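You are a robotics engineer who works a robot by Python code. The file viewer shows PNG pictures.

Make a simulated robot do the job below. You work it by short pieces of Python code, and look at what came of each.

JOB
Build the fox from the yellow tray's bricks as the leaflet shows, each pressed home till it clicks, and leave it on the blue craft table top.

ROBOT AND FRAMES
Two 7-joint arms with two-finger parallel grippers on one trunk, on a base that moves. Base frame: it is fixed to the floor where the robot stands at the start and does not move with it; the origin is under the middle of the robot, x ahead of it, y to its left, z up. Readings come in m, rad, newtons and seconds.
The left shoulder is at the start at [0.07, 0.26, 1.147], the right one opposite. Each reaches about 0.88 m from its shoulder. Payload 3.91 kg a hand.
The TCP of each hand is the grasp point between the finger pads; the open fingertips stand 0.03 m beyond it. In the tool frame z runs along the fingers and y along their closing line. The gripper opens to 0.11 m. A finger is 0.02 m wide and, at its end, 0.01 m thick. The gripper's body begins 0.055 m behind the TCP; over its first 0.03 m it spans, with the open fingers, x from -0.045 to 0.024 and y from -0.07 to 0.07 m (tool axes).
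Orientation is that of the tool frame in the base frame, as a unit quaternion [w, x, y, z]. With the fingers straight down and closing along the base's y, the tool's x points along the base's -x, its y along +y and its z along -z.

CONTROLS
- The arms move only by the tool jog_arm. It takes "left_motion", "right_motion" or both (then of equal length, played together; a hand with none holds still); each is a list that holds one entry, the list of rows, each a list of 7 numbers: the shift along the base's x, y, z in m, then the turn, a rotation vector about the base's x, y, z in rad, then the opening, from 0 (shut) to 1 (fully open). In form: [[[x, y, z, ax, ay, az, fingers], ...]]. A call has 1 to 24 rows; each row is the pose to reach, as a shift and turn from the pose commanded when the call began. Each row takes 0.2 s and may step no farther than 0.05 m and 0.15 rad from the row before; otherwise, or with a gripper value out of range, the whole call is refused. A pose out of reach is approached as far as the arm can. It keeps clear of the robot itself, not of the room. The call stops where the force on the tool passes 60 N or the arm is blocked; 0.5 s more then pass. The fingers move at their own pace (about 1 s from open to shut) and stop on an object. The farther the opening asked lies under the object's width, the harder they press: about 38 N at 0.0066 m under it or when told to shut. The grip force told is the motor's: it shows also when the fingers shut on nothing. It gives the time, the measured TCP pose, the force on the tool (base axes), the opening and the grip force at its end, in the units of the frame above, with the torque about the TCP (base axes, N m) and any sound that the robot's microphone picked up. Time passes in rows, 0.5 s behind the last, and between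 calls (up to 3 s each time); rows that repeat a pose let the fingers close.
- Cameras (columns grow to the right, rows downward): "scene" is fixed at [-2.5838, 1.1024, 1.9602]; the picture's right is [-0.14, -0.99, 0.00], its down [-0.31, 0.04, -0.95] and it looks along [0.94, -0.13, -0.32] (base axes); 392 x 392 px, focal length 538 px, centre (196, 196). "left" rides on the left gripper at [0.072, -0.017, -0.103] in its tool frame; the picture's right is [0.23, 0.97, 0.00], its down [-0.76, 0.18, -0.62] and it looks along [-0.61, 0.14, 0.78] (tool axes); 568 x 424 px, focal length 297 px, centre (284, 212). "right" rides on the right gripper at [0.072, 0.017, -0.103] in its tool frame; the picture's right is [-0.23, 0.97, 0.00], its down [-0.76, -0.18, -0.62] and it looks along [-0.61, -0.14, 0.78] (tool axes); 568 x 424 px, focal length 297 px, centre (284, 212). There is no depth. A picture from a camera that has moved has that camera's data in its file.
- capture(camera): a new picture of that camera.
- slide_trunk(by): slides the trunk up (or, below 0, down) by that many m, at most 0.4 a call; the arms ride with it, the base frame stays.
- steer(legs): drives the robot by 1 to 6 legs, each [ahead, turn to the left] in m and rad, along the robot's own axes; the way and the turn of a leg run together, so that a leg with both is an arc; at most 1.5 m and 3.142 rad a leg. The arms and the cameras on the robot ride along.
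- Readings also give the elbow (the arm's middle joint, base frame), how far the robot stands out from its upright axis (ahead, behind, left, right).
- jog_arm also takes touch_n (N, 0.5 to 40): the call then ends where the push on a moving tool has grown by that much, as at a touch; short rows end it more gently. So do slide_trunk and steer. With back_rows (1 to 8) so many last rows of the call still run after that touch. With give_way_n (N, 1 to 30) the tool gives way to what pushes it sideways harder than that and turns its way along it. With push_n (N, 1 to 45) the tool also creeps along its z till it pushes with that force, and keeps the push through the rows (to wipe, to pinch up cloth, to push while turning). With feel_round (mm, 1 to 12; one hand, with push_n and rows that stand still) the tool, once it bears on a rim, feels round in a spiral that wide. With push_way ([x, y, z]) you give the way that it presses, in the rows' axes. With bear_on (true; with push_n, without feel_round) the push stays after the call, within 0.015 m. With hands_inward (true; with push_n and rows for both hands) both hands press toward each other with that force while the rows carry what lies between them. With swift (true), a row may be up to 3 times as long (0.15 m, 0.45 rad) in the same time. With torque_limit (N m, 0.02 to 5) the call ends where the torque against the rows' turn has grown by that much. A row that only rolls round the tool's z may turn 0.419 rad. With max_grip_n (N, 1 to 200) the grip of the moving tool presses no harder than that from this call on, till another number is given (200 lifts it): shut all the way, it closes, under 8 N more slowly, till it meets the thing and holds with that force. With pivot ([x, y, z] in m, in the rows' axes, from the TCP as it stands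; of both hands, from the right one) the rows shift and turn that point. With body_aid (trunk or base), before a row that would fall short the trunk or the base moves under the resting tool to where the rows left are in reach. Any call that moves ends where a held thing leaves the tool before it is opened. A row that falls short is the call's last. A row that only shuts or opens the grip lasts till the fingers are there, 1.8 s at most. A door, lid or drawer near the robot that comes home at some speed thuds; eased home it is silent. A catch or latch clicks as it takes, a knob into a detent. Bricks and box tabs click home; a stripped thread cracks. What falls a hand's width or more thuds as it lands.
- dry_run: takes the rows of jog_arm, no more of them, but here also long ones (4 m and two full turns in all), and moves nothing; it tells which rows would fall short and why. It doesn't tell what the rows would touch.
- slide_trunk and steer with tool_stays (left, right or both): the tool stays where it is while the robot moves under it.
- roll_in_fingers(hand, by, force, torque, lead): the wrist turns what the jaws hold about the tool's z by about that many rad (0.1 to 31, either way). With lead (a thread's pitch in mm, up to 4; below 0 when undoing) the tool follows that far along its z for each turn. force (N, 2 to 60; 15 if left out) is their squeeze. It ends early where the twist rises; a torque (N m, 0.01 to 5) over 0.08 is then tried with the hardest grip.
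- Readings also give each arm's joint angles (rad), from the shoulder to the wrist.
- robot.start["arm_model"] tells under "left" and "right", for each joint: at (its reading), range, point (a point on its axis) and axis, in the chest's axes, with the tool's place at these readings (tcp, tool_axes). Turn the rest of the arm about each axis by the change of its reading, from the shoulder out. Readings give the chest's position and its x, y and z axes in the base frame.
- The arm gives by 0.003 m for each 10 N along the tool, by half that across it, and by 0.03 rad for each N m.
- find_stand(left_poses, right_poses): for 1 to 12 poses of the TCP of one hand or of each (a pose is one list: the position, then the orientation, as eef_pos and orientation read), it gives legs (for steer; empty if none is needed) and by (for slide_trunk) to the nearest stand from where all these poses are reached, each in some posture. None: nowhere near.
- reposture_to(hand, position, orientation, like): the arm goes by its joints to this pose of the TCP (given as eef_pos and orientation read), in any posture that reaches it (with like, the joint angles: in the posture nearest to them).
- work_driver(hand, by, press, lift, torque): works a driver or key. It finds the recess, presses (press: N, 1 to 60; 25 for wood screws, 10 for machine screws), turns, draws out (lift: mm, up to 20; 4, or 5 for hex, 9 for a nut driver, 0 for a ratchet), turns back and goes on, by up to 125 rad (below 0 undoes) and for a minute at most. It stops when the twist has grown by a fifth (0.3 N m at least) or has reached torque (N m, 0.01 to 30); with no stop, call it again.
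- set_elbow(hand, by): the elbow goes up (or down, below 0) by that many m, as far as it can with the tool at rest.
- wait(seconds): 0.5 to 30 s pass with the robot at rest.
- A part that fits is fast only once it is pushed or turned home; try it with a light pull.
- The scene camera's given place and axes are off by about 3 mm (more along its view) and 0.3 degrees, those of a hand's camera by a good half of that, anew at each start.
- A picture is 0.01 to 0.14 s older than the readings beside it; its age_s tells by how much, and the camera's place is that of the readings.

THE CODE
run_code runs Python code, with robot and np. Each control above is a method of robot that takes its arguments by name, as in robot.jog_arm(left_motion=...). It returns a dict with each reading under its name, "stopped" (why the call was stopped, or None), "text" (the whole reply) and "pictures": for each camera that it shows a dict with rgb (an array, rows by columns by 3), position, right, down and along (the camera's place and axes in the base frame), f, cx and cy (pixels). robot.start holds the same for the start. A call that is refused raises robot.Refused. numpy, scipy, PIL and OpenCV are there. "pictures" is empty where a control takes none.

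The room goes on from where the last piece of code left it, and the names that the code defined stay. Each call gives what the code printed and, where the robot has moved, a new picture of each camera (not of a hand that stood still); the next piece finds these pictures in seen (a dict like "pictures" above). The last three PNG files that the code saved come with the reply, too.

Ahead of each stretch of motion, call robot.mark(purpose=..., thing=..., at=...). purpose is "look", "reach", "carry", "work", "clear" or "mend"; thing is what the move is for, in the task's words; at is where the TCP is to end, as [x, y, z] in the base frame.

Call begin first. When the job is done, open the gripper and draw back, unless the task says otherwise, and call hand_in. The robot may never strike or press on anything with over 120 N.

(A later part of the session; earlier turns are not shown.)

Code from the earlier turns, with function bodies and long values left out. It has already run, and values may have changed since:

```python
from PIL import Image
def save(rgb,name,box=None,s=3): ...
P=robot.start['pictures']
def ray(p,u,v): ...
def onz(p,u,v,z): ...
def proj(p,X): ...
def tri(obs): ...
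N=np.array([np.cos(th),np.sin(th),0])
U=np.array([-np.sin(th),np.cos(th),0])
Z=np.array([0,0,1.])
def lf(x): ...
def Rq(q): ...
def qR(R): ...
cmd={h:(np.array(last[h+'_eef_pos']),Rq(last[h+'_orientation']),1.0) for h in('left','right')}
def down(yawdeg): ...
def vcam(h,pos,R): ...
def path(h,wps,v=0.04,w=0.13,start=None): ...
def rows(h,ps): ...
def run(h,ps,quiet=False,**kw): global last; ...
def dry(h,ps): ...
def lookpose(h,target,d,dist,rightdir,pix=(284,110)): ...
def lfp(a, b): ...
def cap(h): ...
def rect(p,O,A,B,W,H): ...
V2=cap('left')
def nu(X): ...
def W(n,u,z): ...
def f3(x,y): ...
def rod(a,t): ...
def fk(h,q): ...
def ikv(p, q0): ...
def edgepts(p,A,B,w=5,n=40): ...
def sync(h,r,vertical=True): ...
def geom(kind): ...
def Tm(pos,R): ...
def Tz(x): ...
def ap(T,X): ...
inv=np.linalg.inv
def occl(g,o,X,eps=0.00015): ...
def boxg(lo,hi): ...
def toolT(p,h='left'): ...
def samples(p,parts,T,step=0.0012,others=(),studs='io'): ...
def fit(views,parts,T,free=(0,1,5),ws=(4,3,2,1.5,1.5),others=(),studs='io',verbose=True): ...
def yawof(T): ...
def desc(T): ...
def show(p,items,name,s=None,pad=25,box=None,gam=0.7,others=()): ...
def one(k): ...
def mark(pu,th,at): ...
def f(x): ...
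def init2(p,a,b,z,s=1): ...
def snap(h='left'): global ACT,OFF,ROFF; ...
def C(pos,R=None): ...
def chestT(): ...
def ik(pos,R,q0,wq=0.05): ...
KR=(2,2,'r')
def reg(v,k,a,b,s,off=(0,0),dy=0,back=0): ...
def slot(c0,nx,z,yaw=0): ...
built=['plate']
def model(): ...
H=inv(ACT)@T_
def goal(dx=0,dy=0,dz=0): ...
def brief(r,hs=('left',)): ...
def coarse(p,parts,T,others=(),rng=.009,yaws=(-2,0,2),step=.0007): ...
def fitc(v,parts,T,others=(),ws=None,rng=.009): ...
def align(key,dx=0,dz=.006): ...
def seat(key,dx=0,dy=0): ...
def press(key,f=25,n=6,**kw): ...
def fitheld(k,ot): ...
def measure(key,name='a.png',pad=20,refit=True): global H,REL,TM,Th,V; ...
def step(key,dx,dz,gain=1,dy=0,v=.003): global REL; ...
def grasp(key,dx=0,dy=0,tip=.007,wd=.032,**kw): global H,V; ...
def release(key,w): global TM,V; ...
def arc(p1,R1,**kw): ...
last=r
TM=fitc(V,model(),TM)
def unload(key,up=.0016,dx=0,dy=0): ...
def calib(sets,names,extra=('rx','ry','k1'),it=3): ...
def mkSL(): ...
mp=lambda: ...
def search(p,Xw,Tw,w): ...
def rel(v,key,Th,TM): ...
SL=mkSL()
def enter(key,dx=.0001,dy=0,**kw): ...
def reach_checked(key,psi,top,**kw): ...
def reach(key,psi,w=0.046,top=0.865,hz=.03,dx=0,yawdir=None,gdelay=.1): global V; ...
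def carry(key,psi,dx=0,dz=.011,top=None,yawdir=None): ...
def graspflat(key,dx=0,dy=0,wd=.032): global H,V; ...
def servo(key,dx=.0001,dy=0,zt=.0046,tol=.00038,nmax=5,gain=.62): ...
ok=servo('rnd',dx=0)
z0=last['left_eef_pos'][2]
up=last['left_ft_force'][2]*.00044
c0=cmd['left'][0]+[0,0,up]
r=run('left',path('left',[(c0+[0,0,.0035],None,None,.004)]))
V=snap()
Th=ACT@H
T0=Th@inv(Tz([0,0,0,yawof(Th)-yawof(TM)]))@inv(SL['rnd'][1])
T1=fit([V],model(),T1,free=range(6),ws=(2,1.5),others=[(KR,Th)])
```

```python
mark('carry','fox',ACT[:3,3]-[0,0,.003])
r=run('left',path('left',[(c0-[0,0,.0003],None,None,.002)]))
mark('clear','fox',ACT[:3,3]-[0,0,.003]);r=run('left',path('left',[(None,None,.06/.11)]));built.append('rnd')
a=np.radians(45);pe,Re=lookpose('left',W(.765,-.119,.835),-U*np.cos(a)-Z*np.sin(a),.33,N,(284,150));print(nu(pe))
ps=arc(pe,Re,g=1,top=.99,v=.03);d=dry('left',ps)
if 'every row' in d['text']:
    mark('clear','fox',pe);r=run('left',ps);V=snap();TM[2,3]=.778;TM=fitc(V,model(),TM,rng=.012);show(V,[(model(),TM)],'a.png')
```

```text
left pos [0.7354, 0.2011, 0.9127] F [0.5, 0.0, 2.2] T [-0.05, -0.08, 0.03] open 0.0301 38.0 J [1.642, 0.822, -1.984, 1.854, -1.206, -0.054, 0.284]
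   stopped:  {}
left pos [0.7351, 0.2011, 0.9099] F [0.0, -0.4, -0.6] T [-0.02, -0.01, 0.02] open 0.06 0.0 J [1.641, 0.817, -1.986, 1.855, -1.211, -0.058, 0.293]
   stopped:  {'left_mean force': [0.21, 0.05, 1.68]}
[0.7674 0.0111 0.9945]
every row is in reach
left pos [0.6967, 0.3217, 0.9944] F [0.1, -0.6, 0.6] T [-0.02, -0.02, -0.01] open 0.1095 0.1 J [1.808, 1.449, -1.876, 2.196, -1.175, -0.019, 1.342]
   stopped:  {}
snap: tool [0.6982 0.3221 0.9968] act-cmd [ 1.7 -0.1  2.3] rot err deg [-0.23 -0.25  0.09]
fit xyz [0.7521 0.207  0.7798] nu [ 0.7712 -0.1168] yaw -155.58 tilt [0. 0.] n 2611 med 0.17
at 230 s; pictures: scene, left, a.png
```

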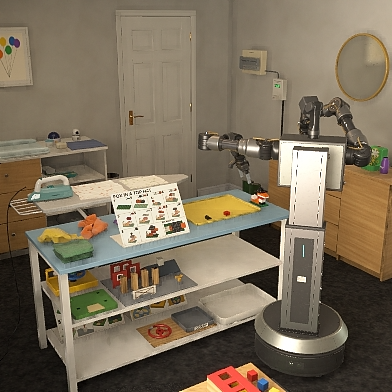

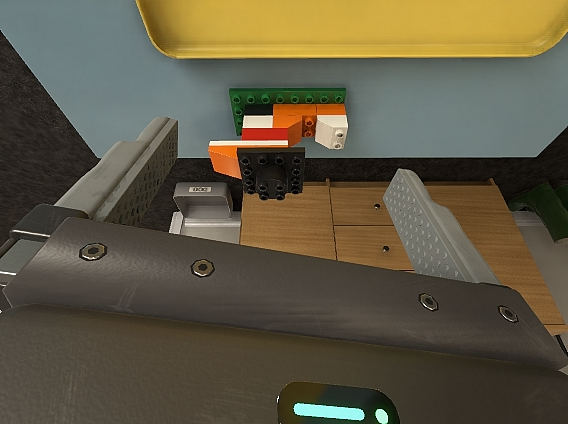

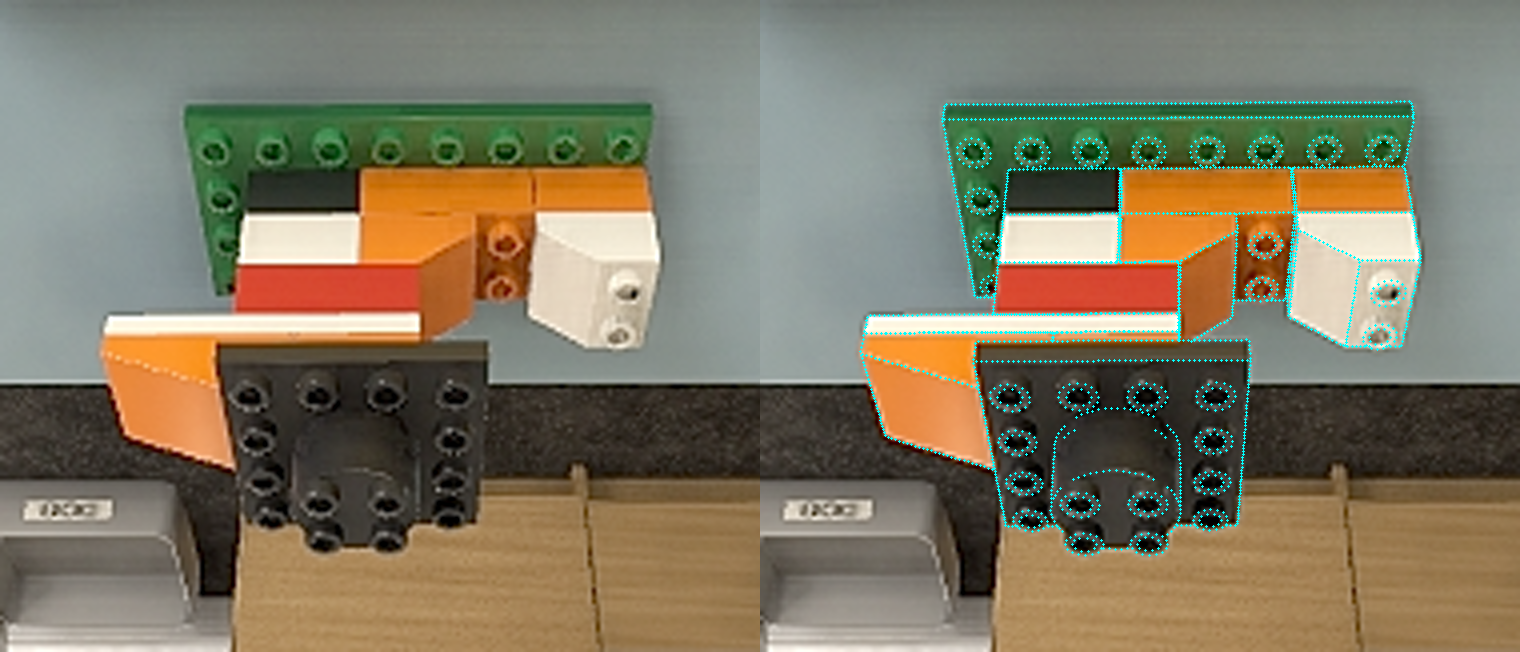

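```python
A=Image.fromarray(np.asarray(V['rgb']).astype(np.uint8)[::-1,::-1]).crop((205,210,375,350)).resize((850,700),Image.LANCZOS)
B=Image.fromarray(np.asarray(V2['rgb']).astype(np.uint8)[::-1,::-1]).crop((178,282,310,392)).resize((840,700),Image.LANCZOS)
Image.fromarray(np.hstack([A,B])).save('a.png')
S3=cap('scene');save(np.vstack([np.asarray(P['scene']['rgb'])[170:280,20:300],np.asarray(S3['rgb'])[170:280,20:300]]),'b.png',None,5)
```

```text
at 230 s; pictures: a.png, b.png
```

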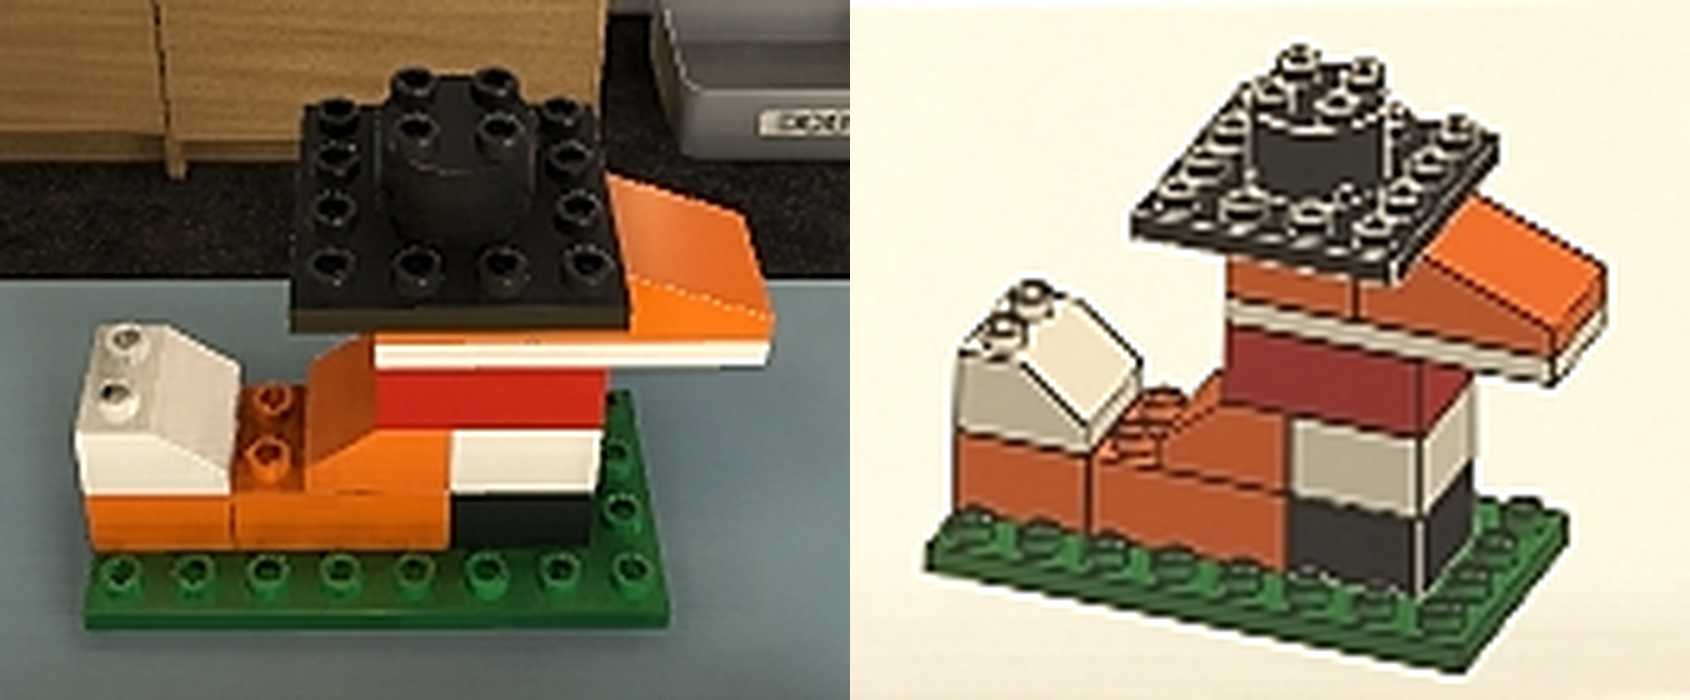

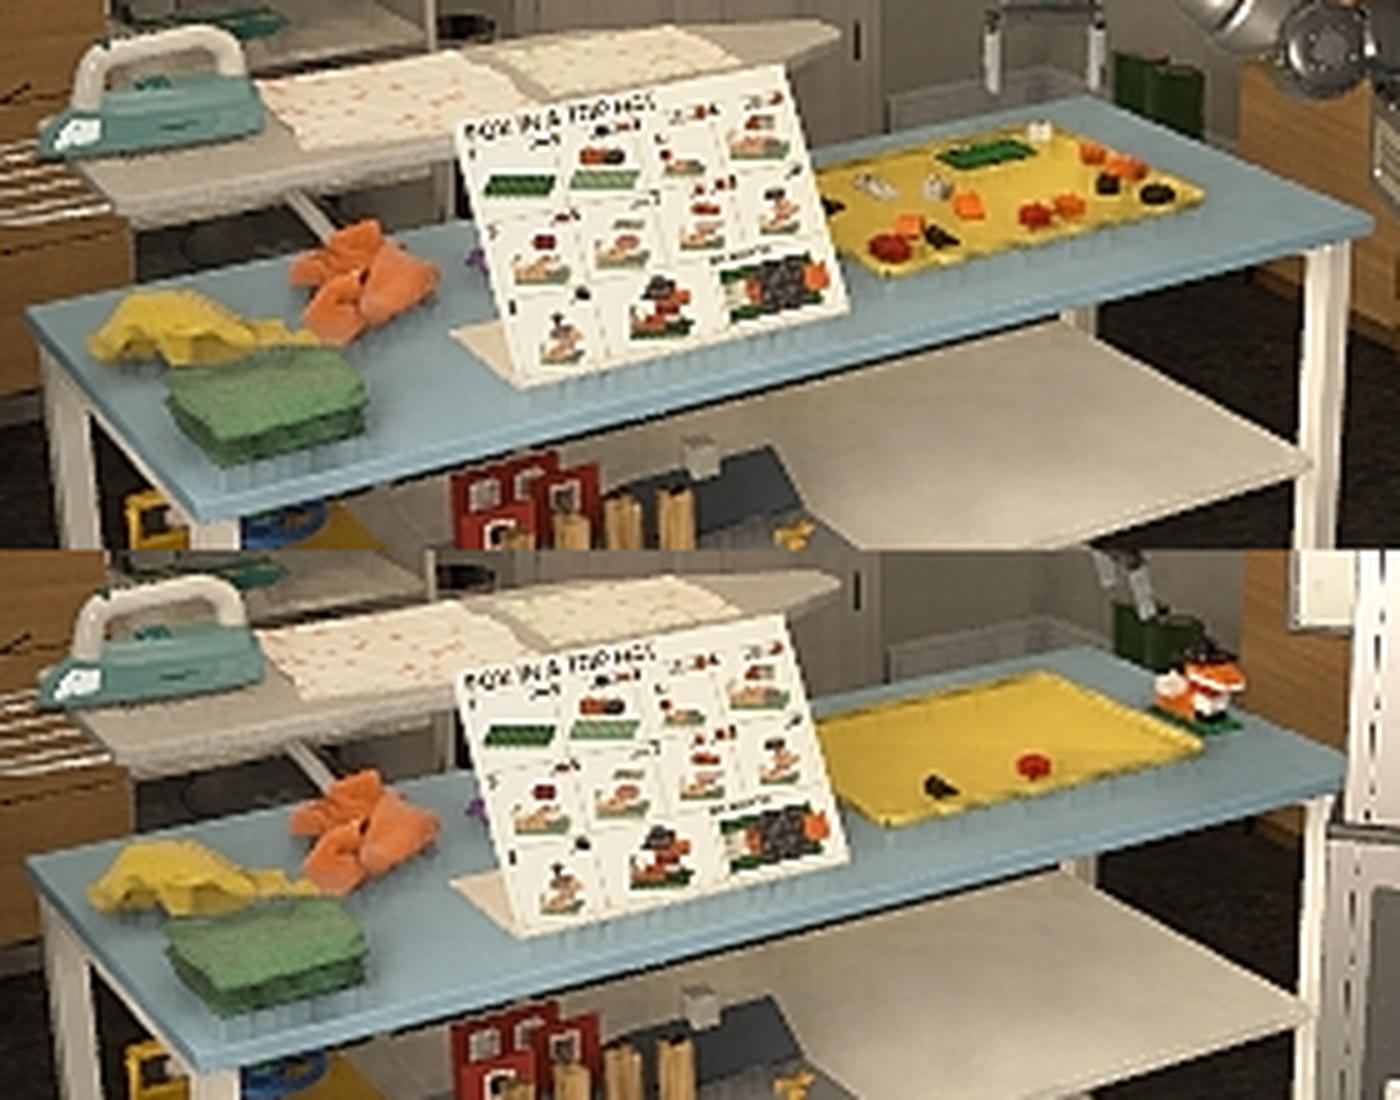

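Request:
hand_in()

```text
Handed in.
```

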